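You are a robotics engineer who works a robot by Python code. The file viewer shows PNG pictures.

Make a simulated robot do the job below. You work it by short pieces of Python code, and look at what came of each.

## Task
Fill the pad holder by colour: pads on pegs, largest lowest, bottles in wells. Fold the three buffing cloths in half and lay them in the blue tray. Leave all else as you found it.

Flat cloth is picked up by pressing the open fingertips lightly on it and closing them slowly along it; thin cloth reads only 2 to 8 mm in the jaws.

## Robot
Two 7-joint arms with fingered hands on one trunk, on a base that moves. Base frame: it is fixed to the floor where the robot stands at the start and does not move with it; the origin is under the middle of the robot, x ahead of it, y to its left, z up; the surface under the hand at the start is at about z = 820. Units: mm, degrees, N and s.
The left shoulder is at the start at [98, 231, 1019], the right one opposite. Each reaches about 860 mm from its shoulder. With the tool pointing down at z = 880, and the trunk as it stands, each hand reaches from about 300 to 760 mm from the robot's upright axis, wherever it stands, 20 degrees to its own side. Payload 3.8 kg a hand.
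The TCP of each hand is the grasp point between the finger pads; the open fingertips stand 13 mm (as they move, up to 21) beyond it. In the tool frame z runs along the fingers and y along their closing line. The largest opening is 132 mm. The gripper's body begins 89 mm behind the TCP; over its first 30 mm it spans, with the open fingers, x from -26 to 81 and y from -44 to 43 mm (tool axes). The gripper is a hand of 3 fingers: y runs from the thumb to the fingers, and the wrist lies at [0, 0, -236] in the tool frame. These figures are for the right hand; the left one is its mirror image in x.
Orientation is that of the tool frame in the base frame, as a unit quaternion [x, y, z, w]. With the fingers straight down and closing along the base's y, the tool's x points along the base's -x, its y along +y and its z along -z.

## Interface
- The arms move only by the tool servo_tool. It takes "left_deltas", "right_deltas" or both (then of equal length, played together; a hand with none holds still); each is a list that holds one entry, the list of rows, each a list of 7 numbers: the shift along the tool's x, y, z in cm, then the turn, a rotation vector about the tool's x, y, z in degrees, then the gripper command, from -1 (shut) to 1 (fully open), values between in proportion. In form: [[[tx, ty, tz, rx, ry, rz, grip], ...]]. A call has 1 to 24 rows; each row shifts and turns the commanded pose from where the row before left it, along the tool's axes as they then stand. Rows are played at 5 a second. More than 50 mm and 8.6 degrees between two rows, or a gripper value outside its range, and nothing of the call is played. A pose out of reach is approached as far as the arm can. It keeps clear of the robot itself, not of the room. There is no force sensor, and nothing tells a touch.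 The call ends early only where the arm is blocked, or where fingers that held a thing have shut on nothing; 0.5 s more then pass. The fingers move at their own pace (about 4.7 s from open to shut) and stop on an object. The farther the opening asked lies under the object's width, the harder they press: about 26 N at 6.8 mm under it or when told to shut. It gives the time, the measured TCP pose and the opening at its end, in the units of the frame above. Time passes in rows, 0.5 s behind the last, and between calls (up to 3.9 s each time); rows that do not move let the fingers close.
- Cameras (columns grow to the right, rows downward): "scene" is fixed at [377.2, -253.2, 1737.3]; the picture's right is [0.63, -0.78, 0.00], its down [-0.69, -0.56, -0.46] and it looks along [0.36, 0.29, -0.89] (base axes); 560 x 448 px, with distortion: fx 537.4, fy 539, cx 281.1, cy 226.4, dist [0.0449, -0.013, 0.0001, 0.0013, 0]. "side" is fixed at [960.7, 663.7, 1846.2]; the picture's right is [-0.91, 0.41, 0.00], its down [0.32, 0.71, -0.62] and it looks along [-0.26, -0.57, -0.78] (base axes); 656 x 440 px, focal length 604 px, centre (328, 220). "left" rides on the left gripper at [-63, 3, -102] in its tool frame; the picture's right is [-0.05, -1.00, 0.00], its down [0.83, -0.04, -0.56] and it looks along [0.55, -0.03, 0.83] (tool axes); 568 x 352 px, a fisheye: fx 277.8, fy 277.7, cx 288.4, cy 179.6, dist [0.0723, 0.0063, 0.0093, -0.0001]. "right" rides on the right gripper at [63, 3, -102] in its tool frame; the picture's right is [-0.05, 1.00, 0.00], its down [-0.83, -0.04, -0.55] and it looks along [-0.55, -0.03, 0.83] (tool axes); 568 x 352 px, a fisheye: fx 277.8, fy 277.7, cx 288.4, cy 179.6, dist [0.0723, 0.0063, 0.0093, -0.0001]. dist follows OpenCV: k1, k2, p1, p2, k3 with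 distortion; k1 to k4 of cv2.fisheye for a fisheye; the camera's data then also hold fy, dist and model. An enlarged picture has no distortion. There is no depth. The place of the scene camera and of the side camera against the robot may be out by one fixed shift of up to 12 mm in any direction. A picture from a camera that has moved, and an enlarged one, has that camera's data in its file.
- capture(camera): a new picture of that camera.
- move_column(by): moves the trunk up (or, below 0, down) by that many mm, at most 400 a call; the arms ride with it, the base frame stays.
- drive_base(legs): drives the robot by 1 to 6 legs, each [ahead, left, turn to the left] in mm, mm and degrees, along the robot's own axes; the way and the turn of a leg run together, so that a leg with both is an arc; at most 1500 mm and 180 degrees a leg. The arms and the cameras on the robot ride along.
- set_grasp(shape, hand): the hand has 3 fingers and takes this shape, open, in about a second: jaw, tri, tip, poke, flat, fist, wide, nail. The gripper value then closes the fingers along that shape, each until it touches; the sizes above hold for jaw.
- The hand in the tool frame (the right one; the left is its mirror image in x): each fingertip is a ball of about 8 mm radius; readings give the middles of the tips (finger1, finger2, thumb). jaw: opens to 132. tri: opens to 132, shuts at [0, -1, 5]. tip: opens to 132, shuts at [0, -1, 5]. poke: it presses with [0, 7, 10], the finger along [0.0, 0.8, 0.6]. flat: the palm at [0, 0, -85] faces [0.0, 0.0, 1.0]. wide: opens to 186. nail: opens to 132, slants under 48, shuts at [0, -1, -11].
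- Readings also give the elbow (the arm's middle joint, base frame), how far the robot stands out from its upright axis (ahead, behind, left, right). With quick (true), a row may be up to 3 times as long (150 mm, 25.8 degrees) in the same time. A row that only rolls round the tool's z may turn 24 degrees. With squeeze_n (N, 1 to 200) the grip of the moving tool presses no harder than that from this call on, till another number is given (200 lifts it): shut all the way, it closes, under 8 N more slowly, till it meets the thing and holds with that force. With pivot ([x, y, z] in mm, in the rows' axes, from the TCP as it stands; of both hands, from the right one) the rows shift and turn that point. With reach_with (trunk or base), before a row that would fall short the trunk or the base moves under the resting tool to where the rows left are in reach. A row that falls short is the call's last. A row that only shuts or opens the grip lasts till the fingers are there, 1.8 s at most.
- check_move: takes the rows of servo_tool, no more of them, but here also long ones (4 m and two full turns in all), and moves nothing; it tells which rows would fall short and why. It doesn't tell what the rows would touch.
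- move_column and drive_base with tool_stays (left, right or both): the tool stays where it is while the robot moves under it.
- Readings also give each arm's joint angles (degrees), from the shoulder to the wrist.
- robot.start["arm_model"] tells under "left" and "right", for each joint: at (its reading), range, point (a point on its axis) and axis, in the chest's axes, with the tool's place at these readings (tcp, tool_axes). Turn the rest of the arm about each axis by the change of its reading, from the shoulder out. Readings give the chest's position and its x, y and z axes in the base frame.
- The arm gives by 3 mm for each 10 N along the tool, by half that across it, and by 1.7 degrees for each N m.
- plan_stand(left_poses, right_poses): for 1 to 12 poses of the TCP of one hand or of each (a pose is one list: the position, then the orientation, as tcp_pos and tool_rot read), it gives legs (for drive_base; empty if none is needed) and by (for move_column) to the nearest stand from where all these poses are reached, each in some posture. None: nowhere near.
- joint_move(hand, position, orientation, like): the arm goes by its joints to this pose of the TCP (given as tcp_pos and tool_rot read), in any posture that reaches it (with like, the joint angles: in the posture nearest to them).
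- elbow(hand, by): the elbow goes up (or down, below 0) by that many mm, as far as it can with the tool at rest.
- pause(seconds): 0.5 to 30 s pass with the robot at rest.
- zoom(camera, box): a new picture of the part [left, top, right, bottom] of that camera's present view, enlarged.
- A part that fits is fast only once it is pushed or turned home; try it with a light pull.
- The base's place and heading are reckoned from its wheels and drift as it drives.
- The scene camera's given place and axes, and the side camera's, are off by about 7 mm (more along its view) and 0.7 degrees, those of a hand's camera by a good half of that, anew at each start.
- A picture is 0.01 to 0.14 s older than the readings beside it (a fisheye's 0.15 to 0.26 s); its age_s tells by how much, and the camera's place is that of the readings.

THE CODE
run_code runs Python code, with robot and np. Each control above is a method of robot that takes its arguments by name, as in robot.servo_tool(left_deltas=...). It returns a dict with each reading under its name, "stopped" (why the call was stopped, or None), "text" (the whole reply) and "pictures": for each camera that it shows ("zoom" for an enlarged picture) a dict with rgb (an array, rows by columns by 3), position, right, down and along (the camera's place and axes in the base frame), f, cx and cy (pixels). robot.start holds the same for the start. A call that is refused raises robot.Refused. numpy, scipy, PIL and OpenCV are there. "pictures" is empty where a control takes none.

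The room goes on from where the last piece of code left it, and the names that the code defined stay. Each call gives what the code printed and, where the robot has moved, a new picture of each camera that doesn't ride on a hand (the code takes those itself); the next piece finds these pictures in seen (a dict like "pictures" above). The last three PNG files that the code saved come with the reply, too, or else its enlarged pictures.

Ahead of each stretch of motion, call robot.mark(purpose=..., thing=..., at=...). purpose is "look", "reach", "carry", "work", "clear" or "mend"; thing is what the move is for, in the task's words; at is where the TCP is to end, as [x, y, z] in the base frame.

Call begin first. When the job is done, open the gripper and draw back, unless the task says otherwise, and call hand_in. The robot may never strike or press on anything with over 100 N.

Request:
begin()

```text
The code runs in /workdir/runs/start0.
clock: 0.0
left_tcp_pos: [501.3, 207.1, 1061.9]
left_tool_rot: [0.001, 1.0, 0.0, -0.003]
left_grip_width: 131.8
left_shape: jaw
left_fingertips: [[-12.5, 74.5, 5.7], [12.0, 74.2, 5.1], [0.1, -75.2, 3.8]]
left_joint angles: [158.5, 71.5, -92.9, 86.7, -57.6, 107.2, -39.6]
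left_elbow: [305.1, 407.1, 1195.9]
right_tcp_pos: [566.6, -222.1, 1023.8]
right_tool_rot: [0.003, 1.0, 0.0, -0.002]
right_grip_width: 131.8
right_shape: jaw
right_fingertips: [[12.0, 73.9, 4.7], [-12.6, 74.3, 5.3], [0.2, -75.4, 3.9]]
right_joint angles: [154.1, 66.7, -98.6, 75.2, -61.2, 102.3, 130.2]
right_elbow: [330.0, -387.0, 1184.2]
trunk travel left (down, up): [-300.0, 181.0]
robot x, y, heading: [-2.5, 0.3, -0.2]
stands out: [620.0, 290.0, 480.0, 460.0]
chest position: [55.1, -0.2, 1001.9]
chest axes: [[0.8434, 0.0, -0.5373], [0.0, 1.0, 0.0], [0.5373, 0.0, 0.8434]]
at 0 s; pictures: scene, side
```

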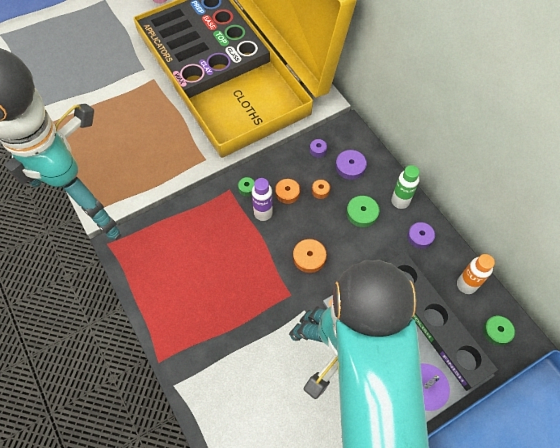

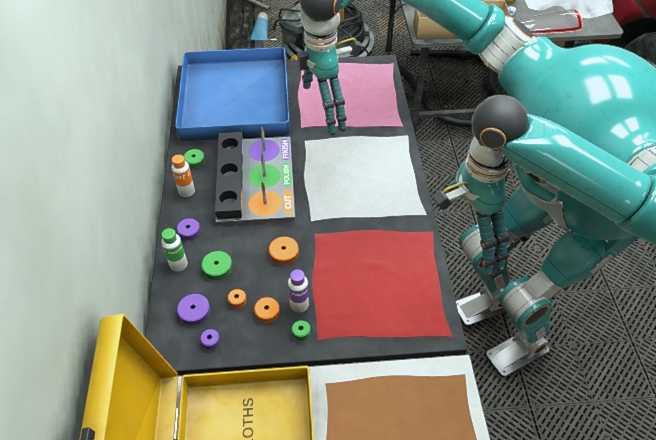

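```python
import numpy as np, cv2
from PIL import Image
print(robot.start.keys())
for k,v in robot.start['pictures'].items():
    print(k,{a:(b if a!='rgb' else b.shape) for a,b in v.items()})
print(robot.start['arm_model'])
z=robot.zoom(camera='side',box=[140,110,320,250]); Image.fromarray(z['pictures']['zoom']['rgb']).save('a.png')
print({a:(b if a!='rgb' else b.shape) for a,b in z['pictures']['zoom'].items()})
z2=robot.zoom(camera='side',box=[140,215,330,360]); Image.fromarray(z2['pictures']['zoom']['rgb']).save('b.png')
z3=robot.zoom(camera='side',box=[160,30,440,230]); Image.fromarray(z3['pictures']['zoom']['rgb']).save('c.png')
```

```text
dict_keys(['stopped', 'text', 'clock', 'left_tcp_pos', 'left_tool_rot', 'left_grip_width', 'left_shape', 'left_fingertips', 'left_joint angles', 'left_elbow', 'right_tcp_pos', 'right_tool_rot', 'right_grip_width', 'right_shape', 'right_fingertips', 'right_joint angles', 'right_elbow', 'trunk travel left (down, up)', 'robot x, y, heading', 'stands out', 'chest position', 'chest axes', 'pictures', 'arm_model'])
scene {'position': array([ 377.2, -253.2, 1737.3]), 'right': array([ 0.6308, -0.776 ,  0.    ]), 'down': array([-0.6885, -0.5597, -0.4612]), 'along': array([ 0.3579,  0.2909, -0.8873]), 'f': 537.4, 'cx': 281.1, 'cy': 226.4, 'fy': 539.0, 'dist': array([ 0.0449, -0.013 ,  0.0001,  0.0013,  0.    ]), 'model': 'radial', 'age_s': 0.102, 'rgb': (448, 560, 3)}
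right {'position': array([ 504.3, -218.9, 1125.7]), 'right': array([ 0.0579,  0.9983, -0.0016]), 'down': array([ 0.8326, -0.0474,  0.5517]), 'along': array([ 0.5507, -0.0334, -0.834 ]), 'f': 277.8, 'cx': 288.4, 'cy': 179.6, 'fy': 277.7, 'dist': array([ 0.0723,  0.0063,  0.0093, -0.0001]), 'model': 'fisheye', 'age_s': 0.186, 'rgb': (352, 568, 3)}
left {'position': array([ 565.6,  210.8, 1164. ]), 'right': array([ 0.0495, -0.9988,  0.0011]), 'down': array([-0.8273, -0.0404,  0.5603]), 'along': array([-0.5595, -0.0286, -0.8283]), 'f': 277.8, 'cx': 288.4, 'cy': 179.6, 'fy': 277.7, 'dist': array([ 0.0723,  0.0063,  0.0093, -0.0001]), 'model': 'fisheye', 'age_s': 0.222, 'rgb': (352, 568, 3)}
side {'position': array([ 960.7,  663.7, 1846.2]), 'right': array([-0.9099,  0.4149,  0.    ]), 'down': array([ 0.3242,  0.7108, -0.6242]), 'along': array([-0.259 , -0.5679, -0.7813]), 'f': 604.4, 'cx': 328.0, 'cy': 220.0, 'age_s': 0.086, 'rgb': (440, 656, 3)}
{'left': {'at': [158.5, 71.55, -92.89, 86.7, -57.58, 107.21, -39.64], 'range': [[-66.0, 170.0], [-23.0, 147.0], [-147.0, 147.0], [2.0, 144.0], [-164.0, 164.0], [-115.0, 115.0], [-172.0, 172.0]], 'point': [[20.0, 173.9, 0.0], [27.5, 231.3, 37.6], [48.1, 290.9, 110.9], [106.5, 407.0, 297.8], [146.2, 356.4, 374.0], [218.3, 207.2, 490.2], [247.6, 207.2, 443.7]], 'axis': [[0.0, -0.9553, -0.2955], [-0.9304, -0.1083, 0.3502], [-0.2136, -0.6162, -0.7581], [0.9142, 0.1476, -0.3775], [-0.3562, 0.7369, -0.5745], [0.6533, 0.636, 0.4107], [-0.5327, 0.0007, 0.8463]], 'slides': [False, False, False, False, False, False, False], 'tcp': [344.2, 207.1, 290.2], 'tool_axes': [[-0.8463, 0.0025, -0.5327], [0.0025, 1.0, 0.0007], [0.5327, -0.0007, -0.8463]]}, 'right': {'at': [154.08, 66.7, -98.59, 75.23, -61.18, 102.33, 130.22], 'range': [[-66.0, 170.0], [-23.0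, 147.0], [-147.0, 147.0], [2.0, 144.0], [-164.0, 164.0], [-115.0, 115.0], [-172.0, 172.0]], 'point': [[20.0, -173.9, 0.0], [28.9, -231.5, 37.0], [56.4, -285.1, 112.7], [134.1, -386.6, 301.0], [188.3, -348.8, 375.7], [293.5, -222.0, 493.2], [322.9, -222.0, 446.7]], 'axis': [[0.0, -0.9553, 0.2955], [0.8994, -0.1292, -0.4176], [0.2838, -0.5541, 0.7826], [-0.8397, 0.2505, 0.4818], [0.5201, 0.6265, 0.5806], [-0.5418, 0.7674, -0.3427], [0.5339, -0.0006, -0.8455]], 'slides': [False, False, False, False, False, False, False], 'tcp': [419.7, -222.1, 293.3], 'tool_axes': [[-0.8455, 0.006, -0.5339], [0.0054, 1.0, 0.0027], [0.5339, -0.0006, -0.8455]]}}
{'position': array([ 960.7,  663.7, 1846.2]), 'right': array([-0.9099,  0.4149,  0.    ]), 'down': array([ 0.3242,  0.7108, -0.6242]), 'along': array([-0.259 , -0.5679, -0.7813]), 'f': 1899.7, 'cx': 636.0, 'cy': 345.7, 'age_s': 0.086, 'rgb': (440, 656, 3)}
at 0 s; pictures: a.png, b.png, c.png
```

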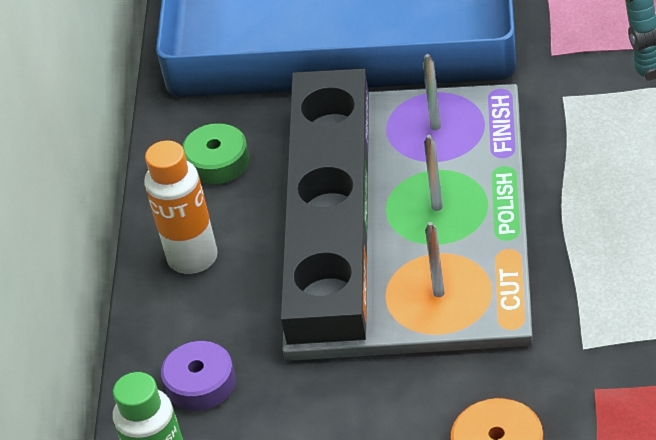

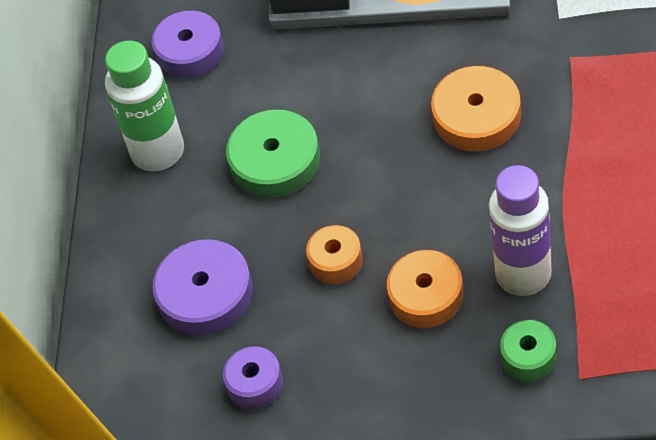

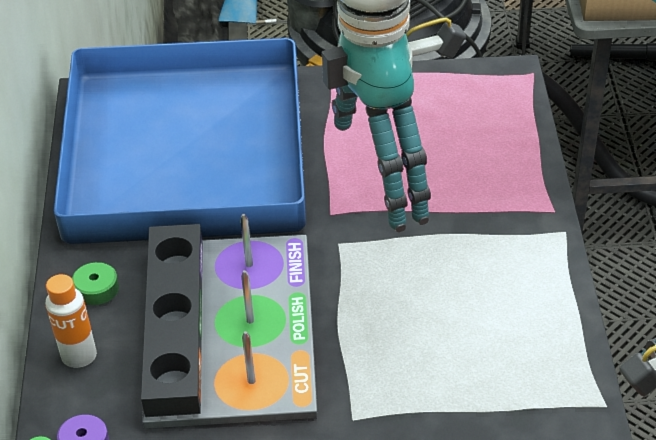

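```python
def save(p,n,s=2):
    im=Image.fromarray(p['rgb']); im=im.resize((im.width*s,im.height*s),Image.LANCZOS); im.save(n)
S=robot.start['pictures']
save(S['left'],'a.png');save(S['right'],'b.png');save(S['scene'],'c.png')
print(robot.start['text'])
```

```text
clock: 0.0
left_tcp_pos: [501.3, 207.1, 1061.9]
left_tool_rot: [0.001, 1.0, 0.0, -0.003]
left_grip_width: 131.8
left_shape: jaw
left_fingertips: [[-12.5, 74.5, 5.7], [12.0, 74.2, 5.1], [0.1, -75.2, 3.8]]
left_joint angles: [158.5, 71.5, -92.9, 86.7, -57.6, 107.2, -39.6]
left_elbow: [305.1, 407.1, 1195.9]
right_tcp_pos: [566.6, -222.1, 1023.8]
right_tool_rot: [0.003, 1.0, 0.0, -0.002]
right_grip_width: 131.8
right_shape: jaw
right_fingertips: [[12.0, 73.9, 4.7], [-12.6, 74.3, 5.3], [0.2, -75.4, 3.9]]
right_joint angles: [154.1, 66.7, -98.6, 75.2, -61.2, 102.3, 130.2]
right_elbow: [330.0, -387.0, 1184.2]
trunk travel left (down, up): [-300.0, 181.0]
robot x, y, heading: [-2.5, 0.3, -0.2]
stands out: [620.0, 290.0, 480.0, 460.0]
chest position: [55.1, -0.2, 1001.9]
chest axes: [[0.8434, 0.0, -0.5373], [0.0, 1.0, 0.0], [0.5373, 0.0, 0.8434]]
at 0 s; pictures: a.png, b.png, c.png
```

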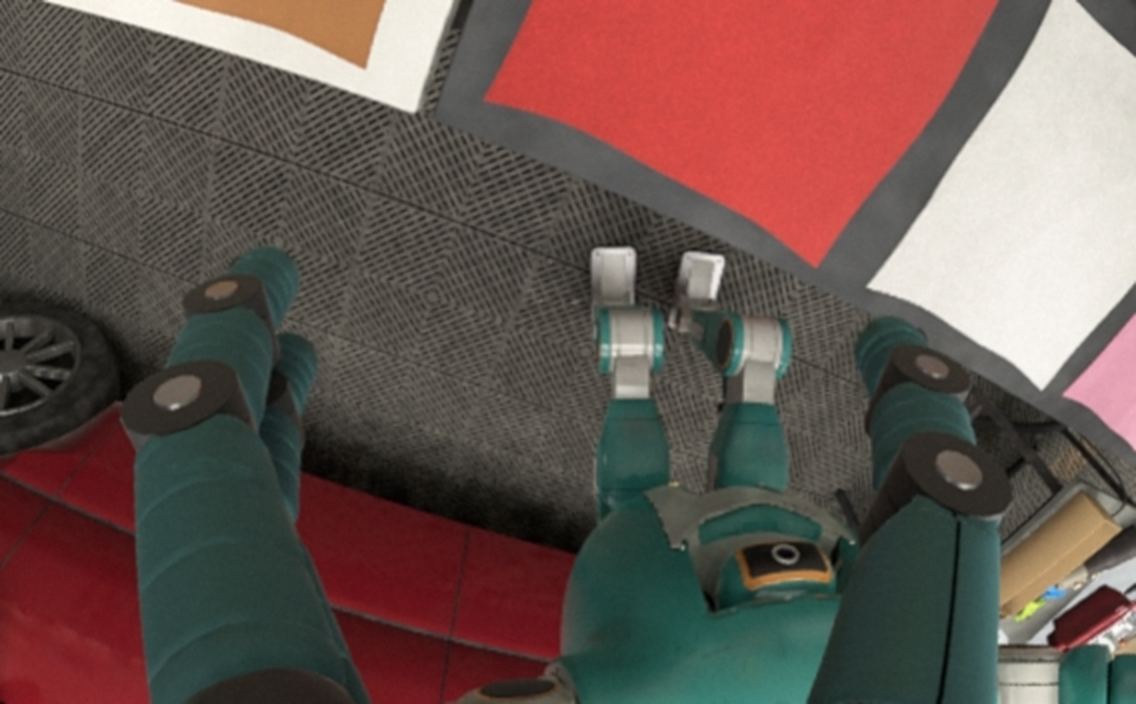

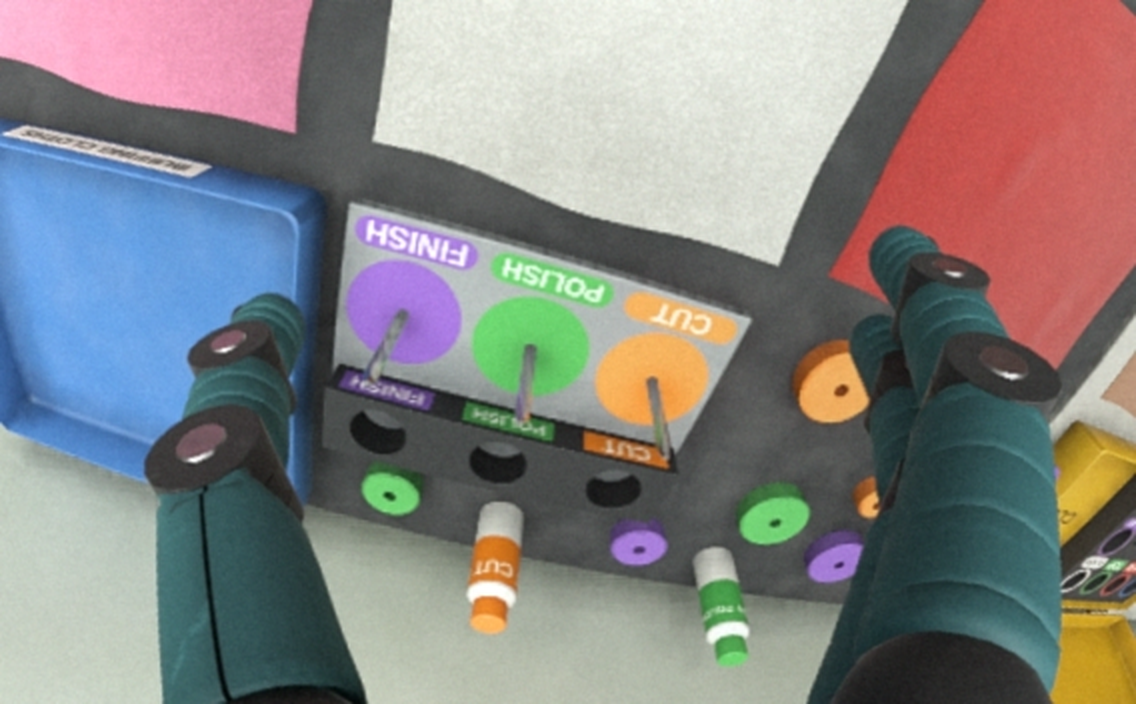

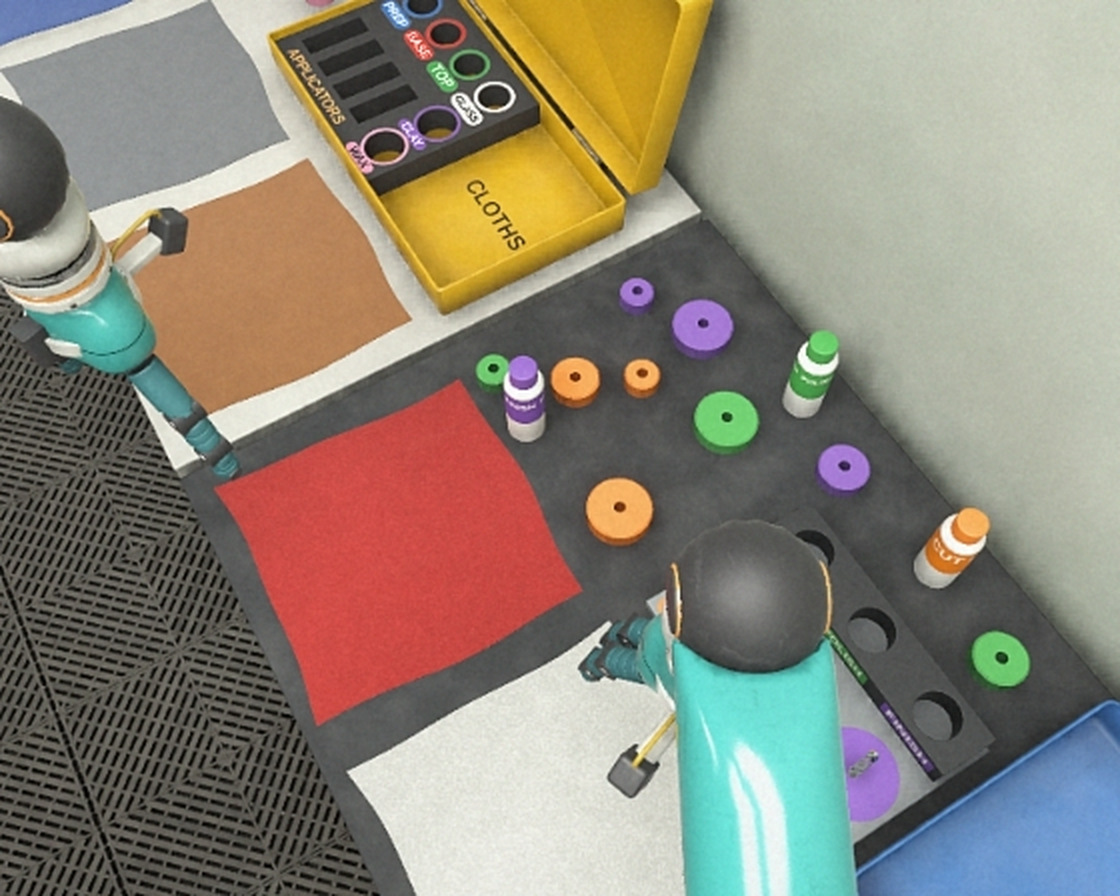

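```python
from scipy.spatial.transform import Rotation as Rot
from scipy.optimize import least_squares
np.set_printoptions(precision=1,suppress=True,linewidth=160)
def Kof(p): return np.array([[p['f'],0,p['cx']],[0,p.get('fy',p['f']),p['cy']],[0,0,1.]])
def Rof(p): return np.array([p['right'],p['down'],p['along']],float)
def ray(p,uv):
    uv=np.array(uv,float).reshape(-1,1,2)
    if p.get('model')=='fisheye': n=cv2.fisheye.undistortPoints(uv,Kof(p),np.array(p['dist'],float))
    elif p.get('dist') is not None: n=cv2.undistortPoints(uv,Kof(p),np.array(p['dist'],float))
    else: n=cv2.undistortPoints(uv,Kof(p),None)
    n=n.reshape(-1,2); d=np.c_[n,np.ones(len(n))]@Rof(p)
    return d/np.linalg.norm(d,axis=1,keepdims=True)
def onz(p,uv,z):
    d=ray(p,uv); o=np.array(p['position'],float)
    r=o+d*((z-o[2])/d[:,2])[:,None]
    return r[0] if np.ndim(uv)==1 else r
def proj(p,X):
    X=np.array(X,float); one=X.ndim==1
    c=((X.reshape(-1,3)-p['position'])@Rof(p).T).reshape(-1,1,3)
    z3=np.zeros(3)
    if p.get('model')=='fisheye': u=cv2.fisheye.projectPoints(c,z3,z3,Kof(p),np.array(p['dist'],float))[0]
    else: u=cv2.projectPoints(c,z3,z3,Kof(p),np.array(p['dist'],float) if p.get('dist') is not None else None)[0]
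    u=u.reshape(-1,2)
    return u[0] if one else u
def tri(obs):
    A=np.zeros((3,3));b=np.zeros(3)
    for p,uv in obs:
        d=ray(p,uv)[0];M=np.eye(3)-np.outer(d,d);A+=M;b+=M@p['position']
    X=np.linalg.solve(A,b)
    res=[np.linalg.norm(np.cross(X-p['position'],ray(p,uv)[0])) for p,uv in obs]
    return X,np.array(res)
def Z(cam,box): return robot.zoom(camera=cam,box=box)['pictures']['zoom']
zs1=z['pictures']['zoom'];zs2=z2['pictures']['zoom'];zs3=z3['pictures']['zoom']
zc1=Z('scene',[225,120,445,296]); save(zc1,'a.png')
zc2=Z('scene',[380,230,560,420]); save(zc2,'b.png')
zr1=Z('right',[150,85,400,260]); save(zr1,'c.png')
for q in (zc1,zc2,zr1): print({a:(b if a!='rgb' else b.shape) for a,b in q.items()})
```

```text
{'position': array([ 377.2, -253.2, 1737.3]), 'right': array([ 0.6, -0.8,  0. ]), 'down': array([-0.7, -0.6, -0.5]), 'along': array([ 0.4,  0.3, -0.9]), 'f': 1366.0, 'cx': 144.0, 'cy': 269.1, 'age_s': 0.102, 'rgb': (445, 560, 3)}
{'position': array([ 377.2, -253.2, 1737.3]), 'right': array([ 0.6, -0.8,  0. ]), 'down': array([-0.7, -0.6, -0.5]), 'along': array([ 0.4,  0.3, -0.9]), 'f': 1273.0, 'cx': -111.1, 'cy': -8.5, 'age_s': 0.102, 'rgb': (445, 560, 3)}
{'position': array([ 504.3, -218.9, 1125.7]), 'right': array([ 0.1,  1. , -0. ]), 'down': array([ 0.8, -0. ,  0.6]), 'along': array([ 0.6, -0. , -0.8]), 'f': 577.6, 'cx': 317.8, 'cy': 301.0, 'age_s': 0.186, 'rgb': (568, 568, 3)}
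at 0 s; pictures: a.png, b.png, c.png
```

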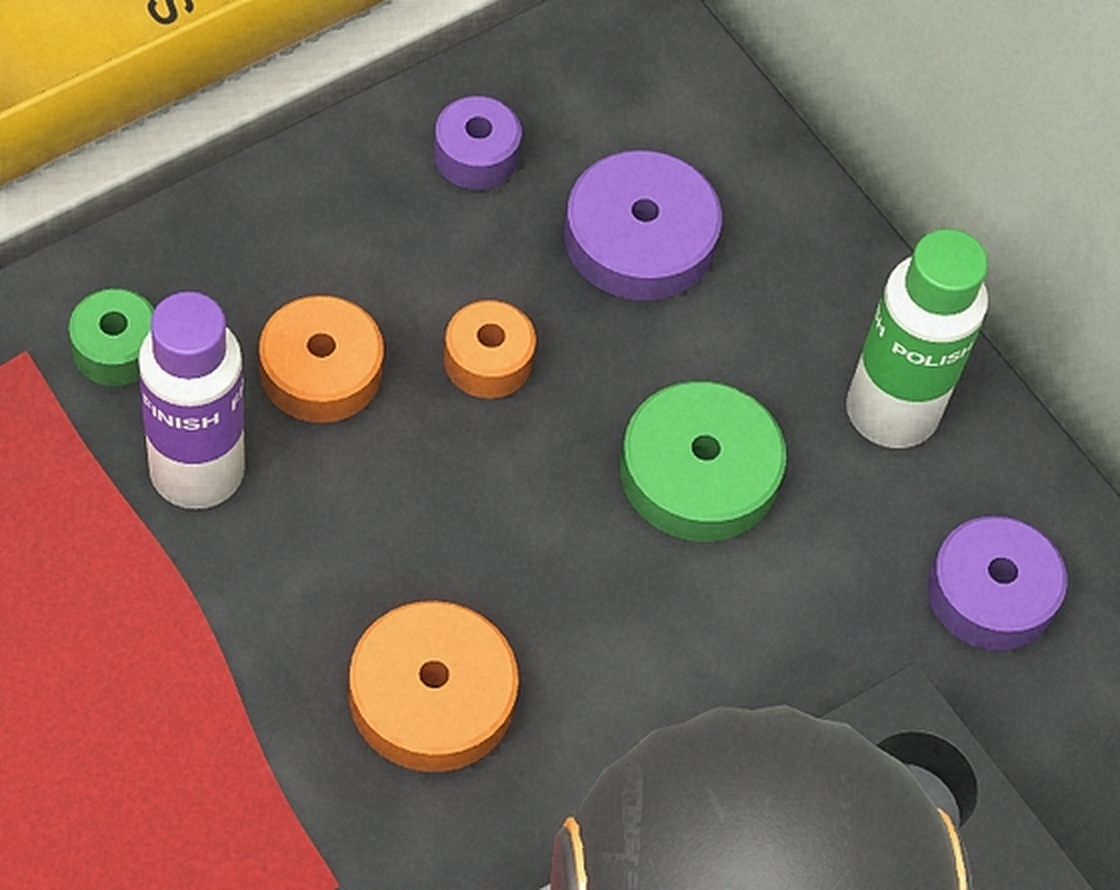

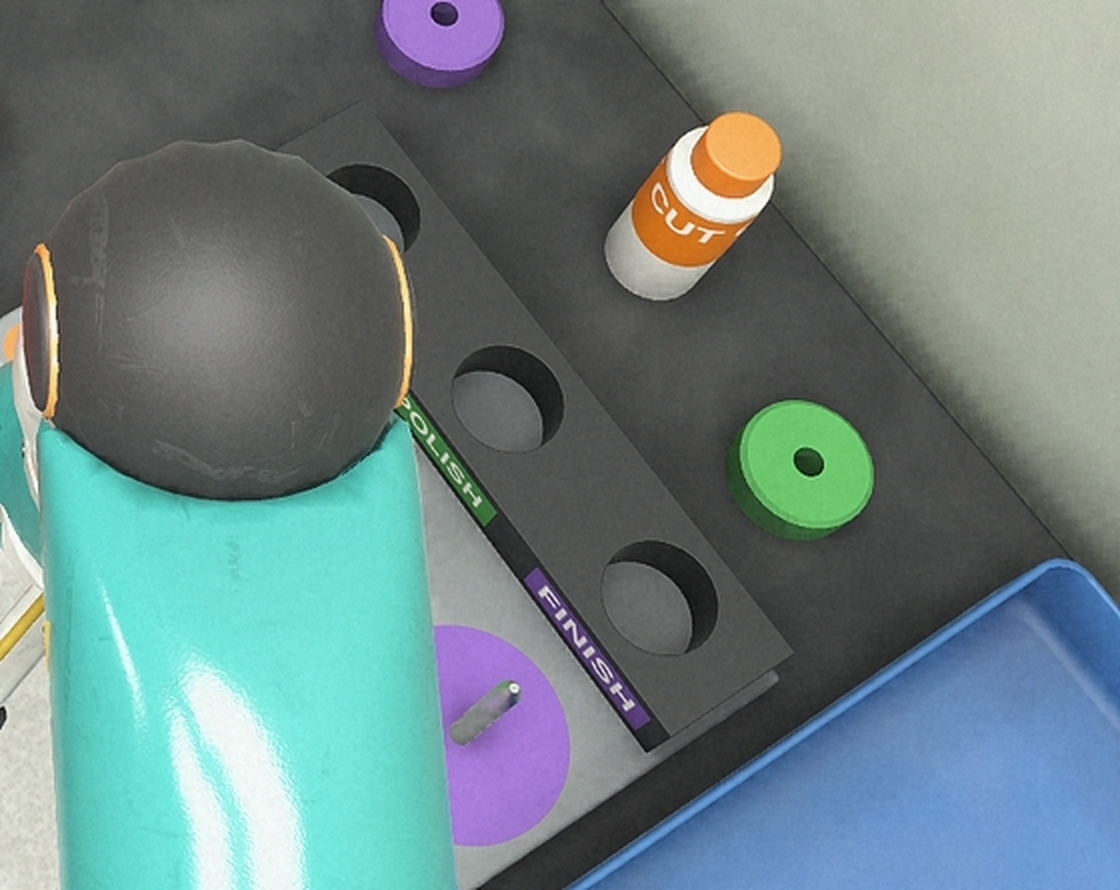

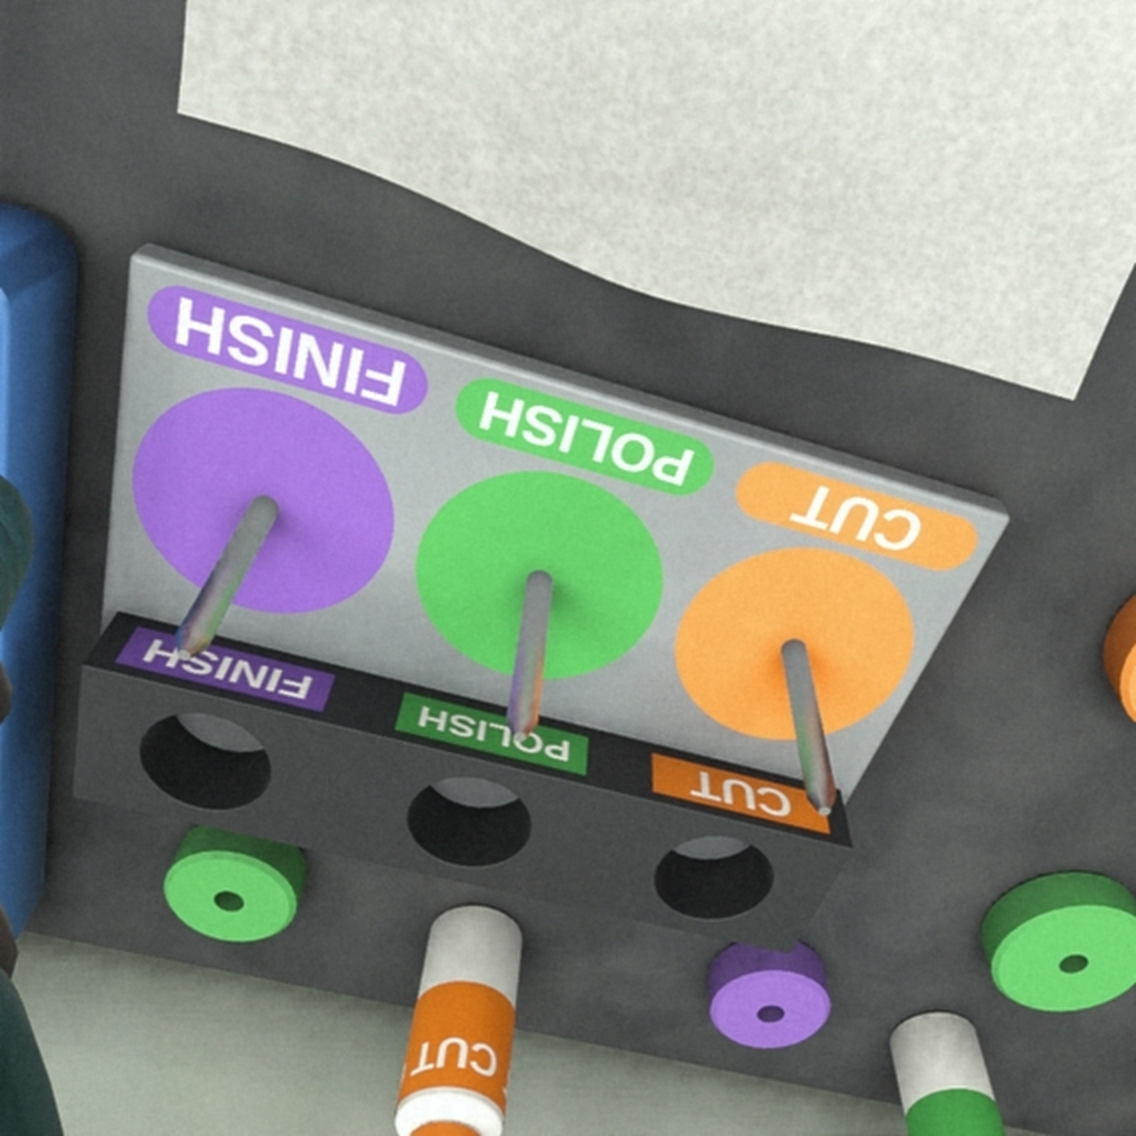

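```python
h=lambda *a:(np.array(a,float)+0.5)/2-0.5
F={
'pS':[(zs2,(250,370)),(zc1,h(478,127))],
'pL':[(zs2,(200,278)),(zc1,h(645,209))],
'pM':[(zs2,(185,34)),(zc1,h(1003,570)),(zr1,h(770,1014))],
'gL':[(zs2,(271,144)),(zc1,h(706,447)),(zr1,h(1073,963))],
'gS':[(zs2,(527,342)),(zc1,h(113,322))],
'gM':[(zs1,(213,143)),(zc2,h(808,461)),(zr1,h(228,901))],
'oS':[(zs2,(333,246)),(zc1,h(490,335))],
'oM':[(zs2,(424,280)),(zc1,h(321,345))],
'oL':[(zs2,(475,99)),(zc1,h(433,674))],
'bP':[(zs2,(517,183)),(zc1,h(189,320))],
'bG':[(zs2,(126,57)),(zc1,h(951,259))],
'bO':[(zs1,(165,153)),(zc2,h(744,146))],
'tipP':[(zs1,(427,56)),(zc2,h(513,688)),(zr1,h(184,655))],
'tipG':[(zs1,(428,137)),(zr1,h(520,738))],
'tipO':[(zs1,(430,225)),(zr1,h(824,811))],
'baseP':[(zs1,(435,126)),(zr1,h(264,508))],
'baseG':[(zs1,(437,206)),(zr1,h(540,581))],
'baseO':[(zs1,(439,293)),(zr1,h(794,650))],
'wP':[(zs1,(328,105)),(zc2,h(660,598)),(zr1,h(206,761))],
'wG':[(zs1,(325,187)),(zc2,h(508,399)),(zr1,h(469,821))],
'wO':[(zs1,(322,274)),(zr1,h(714,877))],
'white_fr':[(zs1,(563,97)),(zr1,h(178,112))],
'white_fl':[(zs1,(583,348)),(zr1,h(1074,399))],
'red_fl':[(zs2,(579,377)),(zc1,h(27,351))],
}
P0={}
for k,o in F.items():
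    X,r=tri(o);P0[k]=X;print(k,X,r)
```

```text
pS [936.7  96.9 840.7] [5.5 5.5]
pL [946.4  22.  840.6] [5. 5.]
pM [ 901.4 -180.3  830.9] [2.6 9.9 8.4]
gL [875.7 -64.3 831.4] [3.2 9.9 7.6]
gS [775.1 149.5 840.9] [6.7 6.7]
gM [ 827.9 -381.6  829.5] [3.7 9.2 9. ]
oS [862.   34.1 839.8] [5.5 5.5]
oM [817.6  81.6 839.8] [5.9 5.9]
oL [735.5 -36.7 838.2] [6.1 6.1]
bP [754.9  91.7 925.1] [5.8 5.8]
bG [944.5 -99.9 923.4] [4. 4.]
bO [ 873.  -289.8  921.4] [3.4 3.4]
tipP [ 667.9 -333.6  896.4] [4.8 7.6 6.9]
tipG [ 699.6 -261.4  892.2] [0.3 0.3]
tipO [ 728.4 -181.   894.1] [0.1 0.1]
baseP [ 669.2 -344.   815.1] [1.1 1.1]
baseG [ 698.2 -261.9  819. ] [1.3 1.3]
baseO [ 727.3 -181.5  821.4] [0.8 0.8]
wP [ 741.  -361.3  851.6] [4.1 7.9 7.6]
wG [ 770.7 -282.6  850.9] [3.6 8.4 7.1]
wO [ 801.5 -210.   848.1] [0. 0.]
white_fr [ 560.  -346.6  798.8] [3.2 3.2]
white_fl [ 650.2 -100.7  811. ] [2.3 2.3]
red_fl [751.9 175.3 822.1] [6.7 6.7]
at 0 s; pictures: none, as the robot has not moved
```

```python
def zoom_at(cam,pic,uv,hw):
    H,W=pic['rgb'].shape[:2]
    x0=int(round(np.clip(uv[0]-hw,0,W-2*hw)));y0=int(round(np.clip(uv[1]-hw,0,H-2*hw)))
    return Z(cam,[x0,y0,x0+2*hw,y0+2*hw])
def reproj(pa,uv,pb):
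    return proj(pb,pa['position']+1000*ray(pa,uv)[0])
def camname(p):
    return 'side' if p['position'][1]>600 else ('scene' if p['position'][2]>1600 else 'right')
def hole(p,uv,r):
    g=p['rgb'].astype(float).max(2); g=cv2.GaussianBlur(g,(0,0),0.8)
    yy,xx=np.mgrid[:g.shape[0],:g.shape[1]]
    for it in range(2):
        d=np.hypot(xx-uv[0],yy-uv[1])
        ring=np.median(g[(d>1.5*r)&(d<1.8*r)])
        m=((g<ring*0.80)&(d<1.6*r)).astype(np.uint8)
        cs,_=cv2.findContours(m,cv2.RETR_EXTERNAL,cv2.CHAIN_APPROX_NONE)
        c=max(cs,key=cv2.contourArea); e=cv2.fitEllipse(c); uv=np.array(e[0])
    return uv,e
def sheet(items,name,cell=220,cols=6):
    rows=(len(items)+cols-1)//cols
    out=np.zeros((rows*cell,cols*cell,3),np.uint8)
    for i,(p,uv,hw,lab) in enumerate(items):
        s=cell/(2*hw); M=np.array([[s,0,cell/2-s*uv[0]],[0,s,cell/2-s*uv[1]]])
        t=cv2.warpAffine(p['rgb'],M,(cell,cell),flags=cv2.INTER_CUBIC)
        cv2.drawMarker(t,(cell//2,cell//2),(255,0,0),cv2.MARKER_CROSS,12,1)
        cv2.putText(t,lab,(3,14),cv2.FONT_HERSHEY_SIMPLEX,0.5,(255,255,0),1)
        out[i//cols*cell:(i//cols+1)*cell,i%cols*cell:(i%cols+1)*cell]=t
    Image.fromarray(out).save(name)
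OBS=[] # (name, cam, pic, uv, sigma_px_deg)
items=[];ZP={}
for k in ['pS','pM','pL','gS','gM','gL','oS','oM','oL']:
    for p,uv in F[k]:
        cam=camname(p); u0=reproj(p,uv,S[cam])
        q=zoom_at(cam,S[cam],u0,36); u=reproj(p,uv,q)
        r=6*q['f']/np.linalg.norm(P0[k]-q['position'])
        u,e=hole(q,u,r)
        dist=np.linalg.norm(P0[k]-q['position'])
        print(k,cam,u,np.array(e[1])*dist/q['f'])
        OBS.append((k,cam,q,u)); items.append((q,u,3*r,k+cam)); ZP[k,cam]=q
sheet(items,'a.png',cols=7,cell=160)
zf1=Z('side',[295,60,375,140]);save(zf1,'b.png')
zf2=Z('side',[455,220,535,300]);save(zf2,'c.png')
```

```text
pS side [330.7 219. ] [ 9.8 11.5]
pS scene [283.8 223.9] [ 8.9 11.1]
pM side [327.4 223.1] [ 8.6 11.4]
pM scene [282.  221.4] [ 9.8 11.7]
pM right [278.9 269.2] [ 7.4 11.9]
pL side [327.2 218.6] [ 9.5 11.5]
pL scene [282.8 225.7] [ 9.  11.2]
gS side [327.1 219.6] [ 9.8 11.1]
gS scene [277.7 222.5] [ 9.3 11. ]
gM side [331.3 218.7] [ 7.8 11.4]
gM scene [279.3 227. ] [10.8 13.2]
gM right [300.7 269. ] [ 8.  12.6]
gL side [329.8 223.6] [ 9.  11.3]
gL scene [282.4 225.7] [ 9.7 11.2]
gL right [262.1 269.7] [ 7.7 12.9]
oS side [325.3 220.9] [ 9.2 11. ]
oS scene [280. 225.] [ 9.1 11. ]
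oM side [325.7 222.3] [ 9.4 11. ]
oM scene [277.3 224.3] [ 9.2 10.8]
oL side [331.6 218.6] [ 8.7 10.8]
oL scene [278.4 224.7] [ 9.9 10.9]
at 0 s; pictures: a.png, b.png, c.png
```

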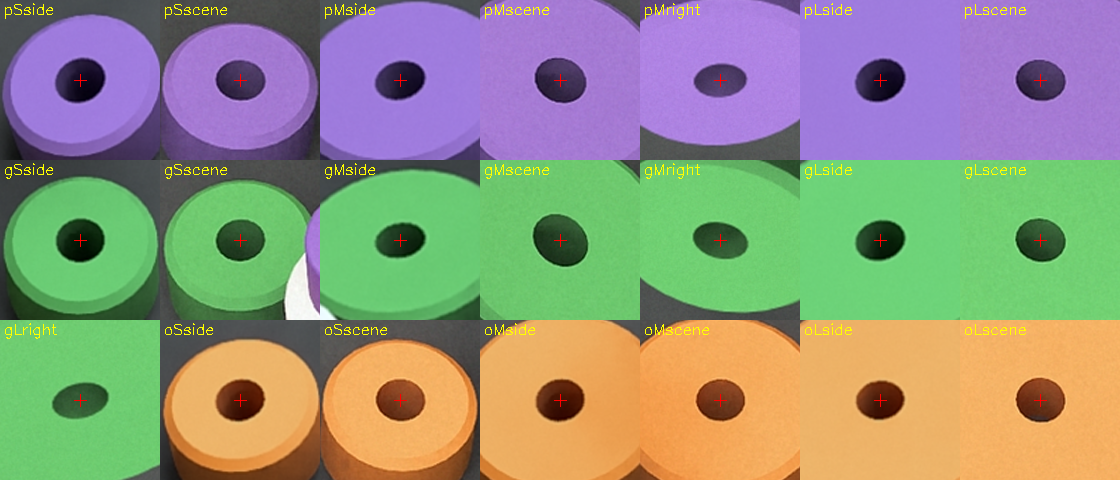

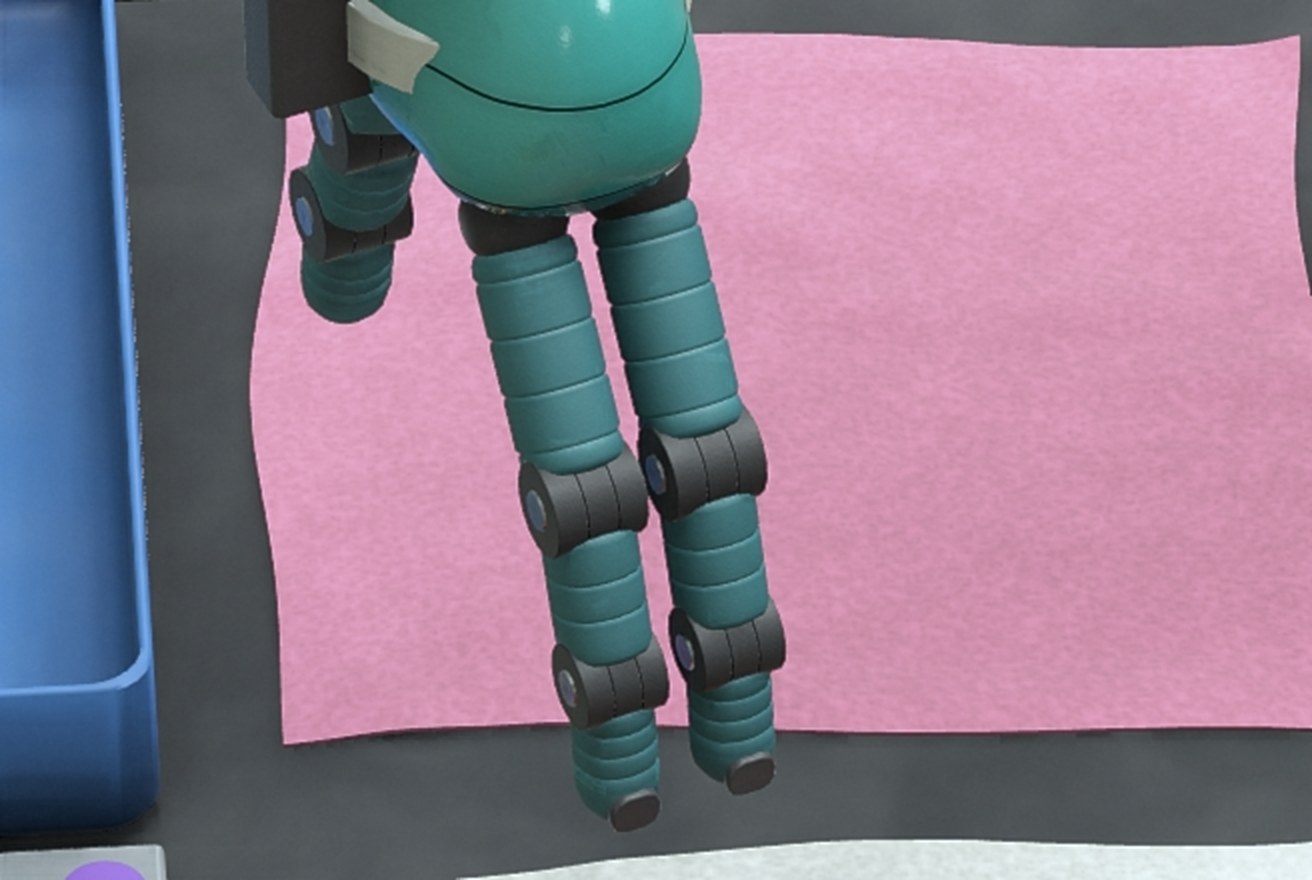

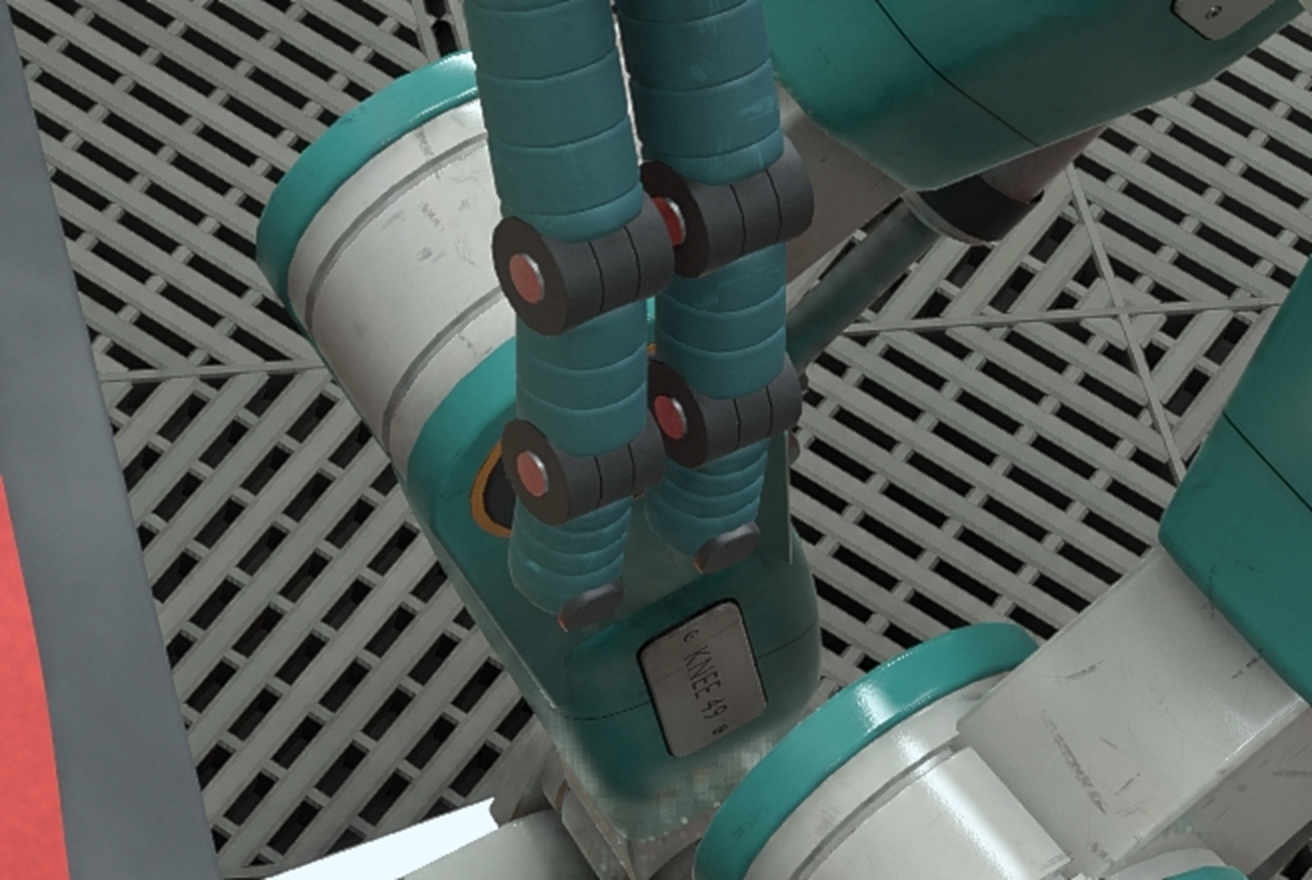

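```python
st=robot.start
def pose(s,hd): return np.array(s[hd+'_tcp_pos'],float),Rot.from_quat(s[hd+'_tool_rot'])
def tips(s,hd):
    p,R=pose(s,hd); return p+R.apply(np.array(s[hd+'_fingertips'],float))
def draw(p,Xs,name,r=8,s=2):
    im=np.array(Image.fromarray(p['rgb']).resize((p['rgb'].shape[1]*s,p['rgb'].shape[0]*s),Image.LANCZOS))
    for X in Xs:
        u=(proj(p,X)+0.5)*s-0.5; rr=r*p['f']*s/np.linalg.norm(X-p['position'])
        if np.abs(u).max()<1e4:
            cv2.circle(im,(int(round(u[0])),int(round(u[1]))),max(1,int(rr)),(255,255,0),1,cv2.LINE_AA); cv2.drawMarker(im,(int(round(u[0])),int(round(u[1]))),(255,0,0),cv2.MARKER_CROSS,8,1)
    if name: Image.fromarray(im).save(name)
    return im
tr=tips(st,'right');tl=tips(st,'left')
ims=[]
FT={}
for cam,hd,T in [('side','right',tr[:2].mean(0)),('side','right',tr[2]),('side','left',tl[:2].mean(0)),('scene','right',tr[:2].mean(0)),('scene','left',tl[:2].mean(0)),('scene','left',tl[2])]:
    q=zoom_at(cam,S[cam],proj(S[cam],T),36); FT[len(ims)]=q
    im=draw(q,np.r_[tr,tl],None,s=1); hh,ww=im.shape[:2]; 
    ims.append(im[hh//2-200:hh//2+200,ww//2-200:ww//2+200]); print(im.shape)
Image.fromarray(np.vstack([np.hstack(ims[:3]),np.hstack(ims[3:])])).save('a.png')
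draw(S['right'],tr,'b.png');draw(S['left'],tl,'c.png')
```

```text
(440, 656, 3)
(440, 656, 3)
(440, 656, 3)
(445, 560, 3)
(445, 560, 3)
(445, 560, 3)
at 0 s; pictures: a.png, b.png, c.png
```

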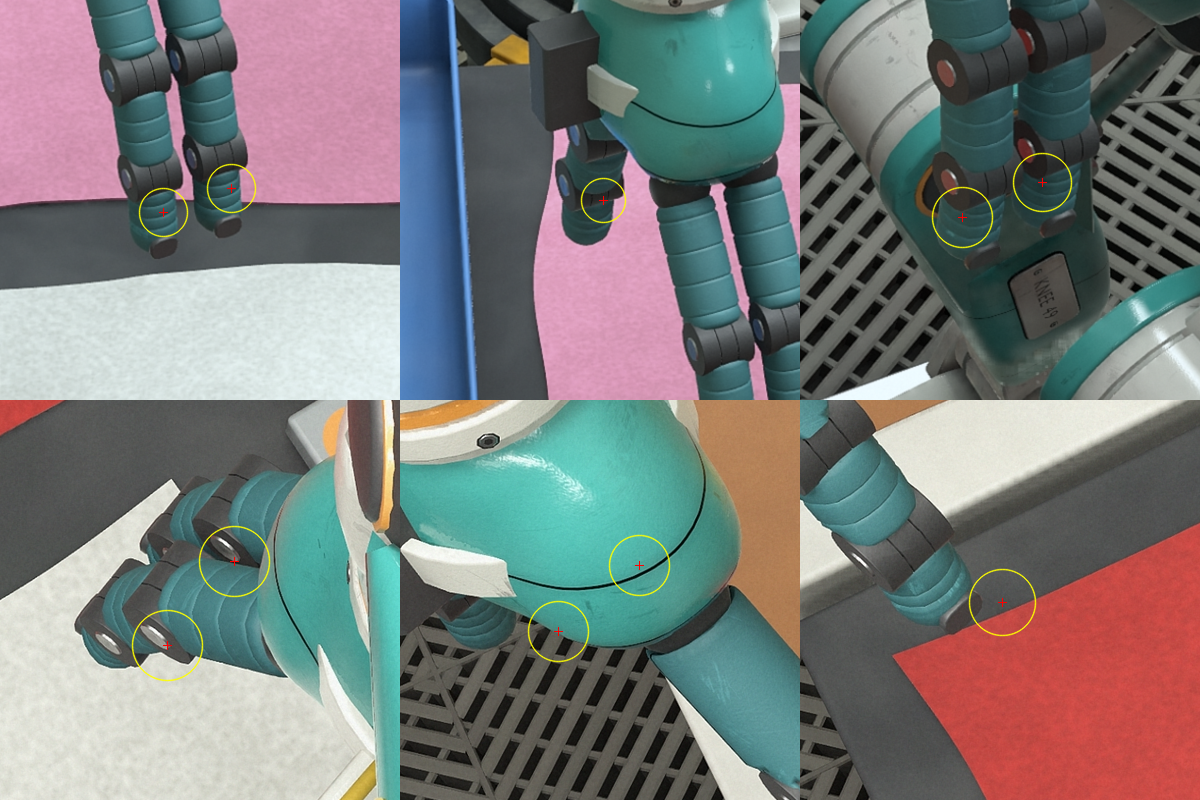

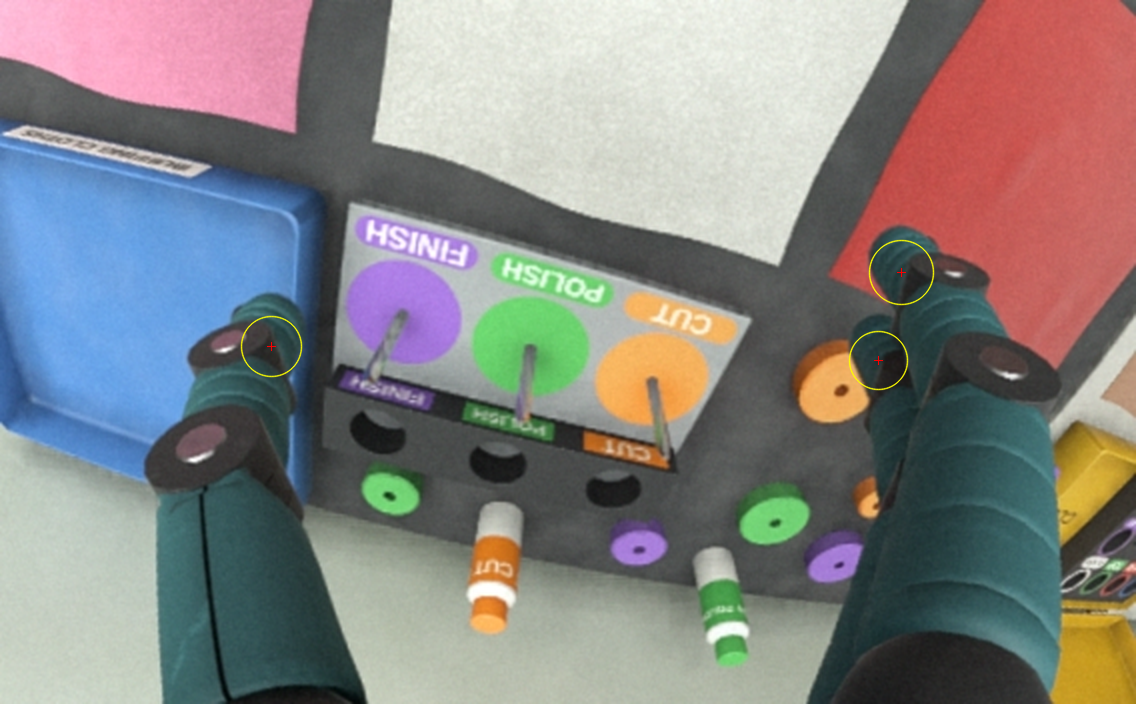

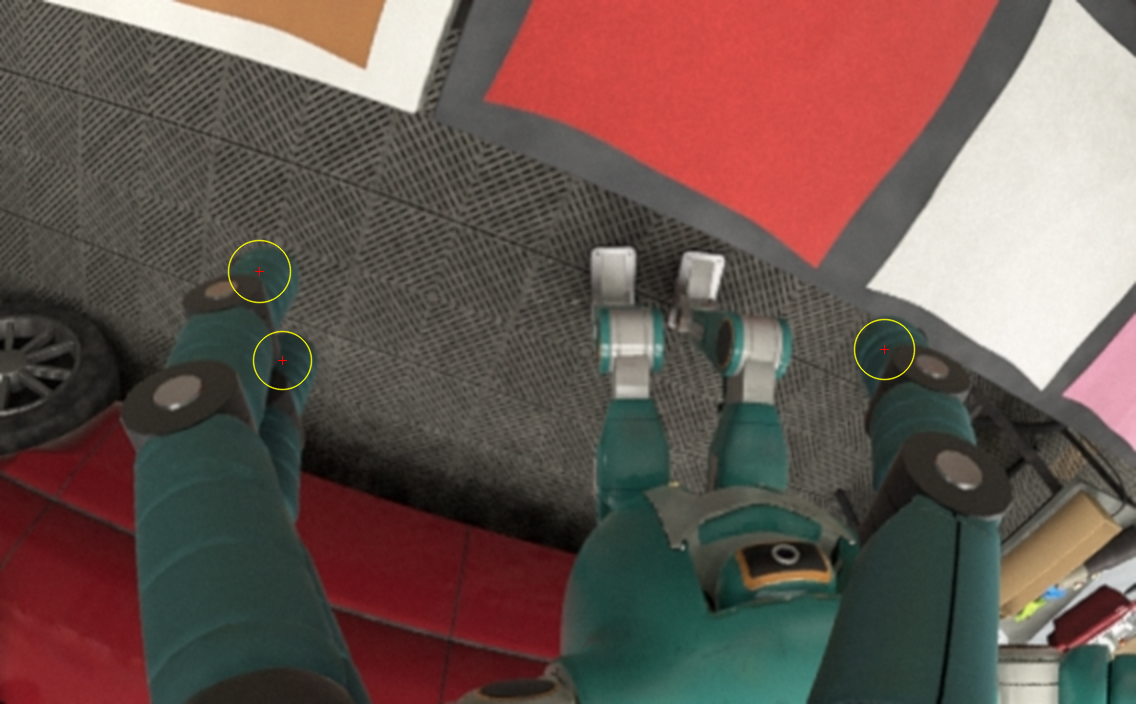

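```python
# rough raw-pixel picks
raw={
'red_nl':{'side':(450,336),'scene':(108,244),'left':(243,50)},
'red_nr':{'side':(433,231),'scene':(158,361),'left':(408,133)},
'red_fl':{'side':(317,339),'scene':(230,190)},
'red_fr':{'side':(314,233),'scene':(290,295),'right':(415,137)},
'white_nl':{'side':(426,215),'scene':(174,385),'left':(434,144)},
'white_nr':{'side':(408,136),'left':(521,194)},
'white_fl':{'side':(310,221),'scene':(305,311),'right':(389,132),'left':(537,0)},
'white_fr':{'side':(304,141),'right':(187,70)},
'pink_nl':{'side':(403,127),'left':(532,198)},
'pink_fl':{'side':(301,127),'right':(148,66)},
'pink_nr':{'side':(394,64)},
'brown_nr':{'side':(466,375),'left':(183,33)},
'brown_fr':{'side':(326,384),'scene':(205,160)},
'tipP':{'side':reproj(zs1,(427,56),S['side']),'scene':reproj(zc2,h(513,688),S['scene']),'right':reproj(zr1,h(184,655),S['right'])},
'tipG':{'side':reproj(zs1,(428,137),S['side']),'right':reproj(zr1,h(520,738),S['right'])},
'tipO':{'side':reproj(zs1,(430,225),S['side']),'right':reproj(zr1,h(824,811),S['right'])},
}
items=[];CZ=[]
for k,d in raw.items():
    for cam,uv in d.items():
        if k=='white_fl' and cam=='left': continue
        q=zoom_at(cam,S[cam],uv,36); u=reproj(S[cam],np.array(uv,float),q)
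        CZ.append([k,cam,q,u]); items.append((q,u,40,f'{len(items)} {k} {cam}'))
sheet(items,'a.png',cols=7,cell=160)
```

```text
at 0 s; pictures: a.png
```

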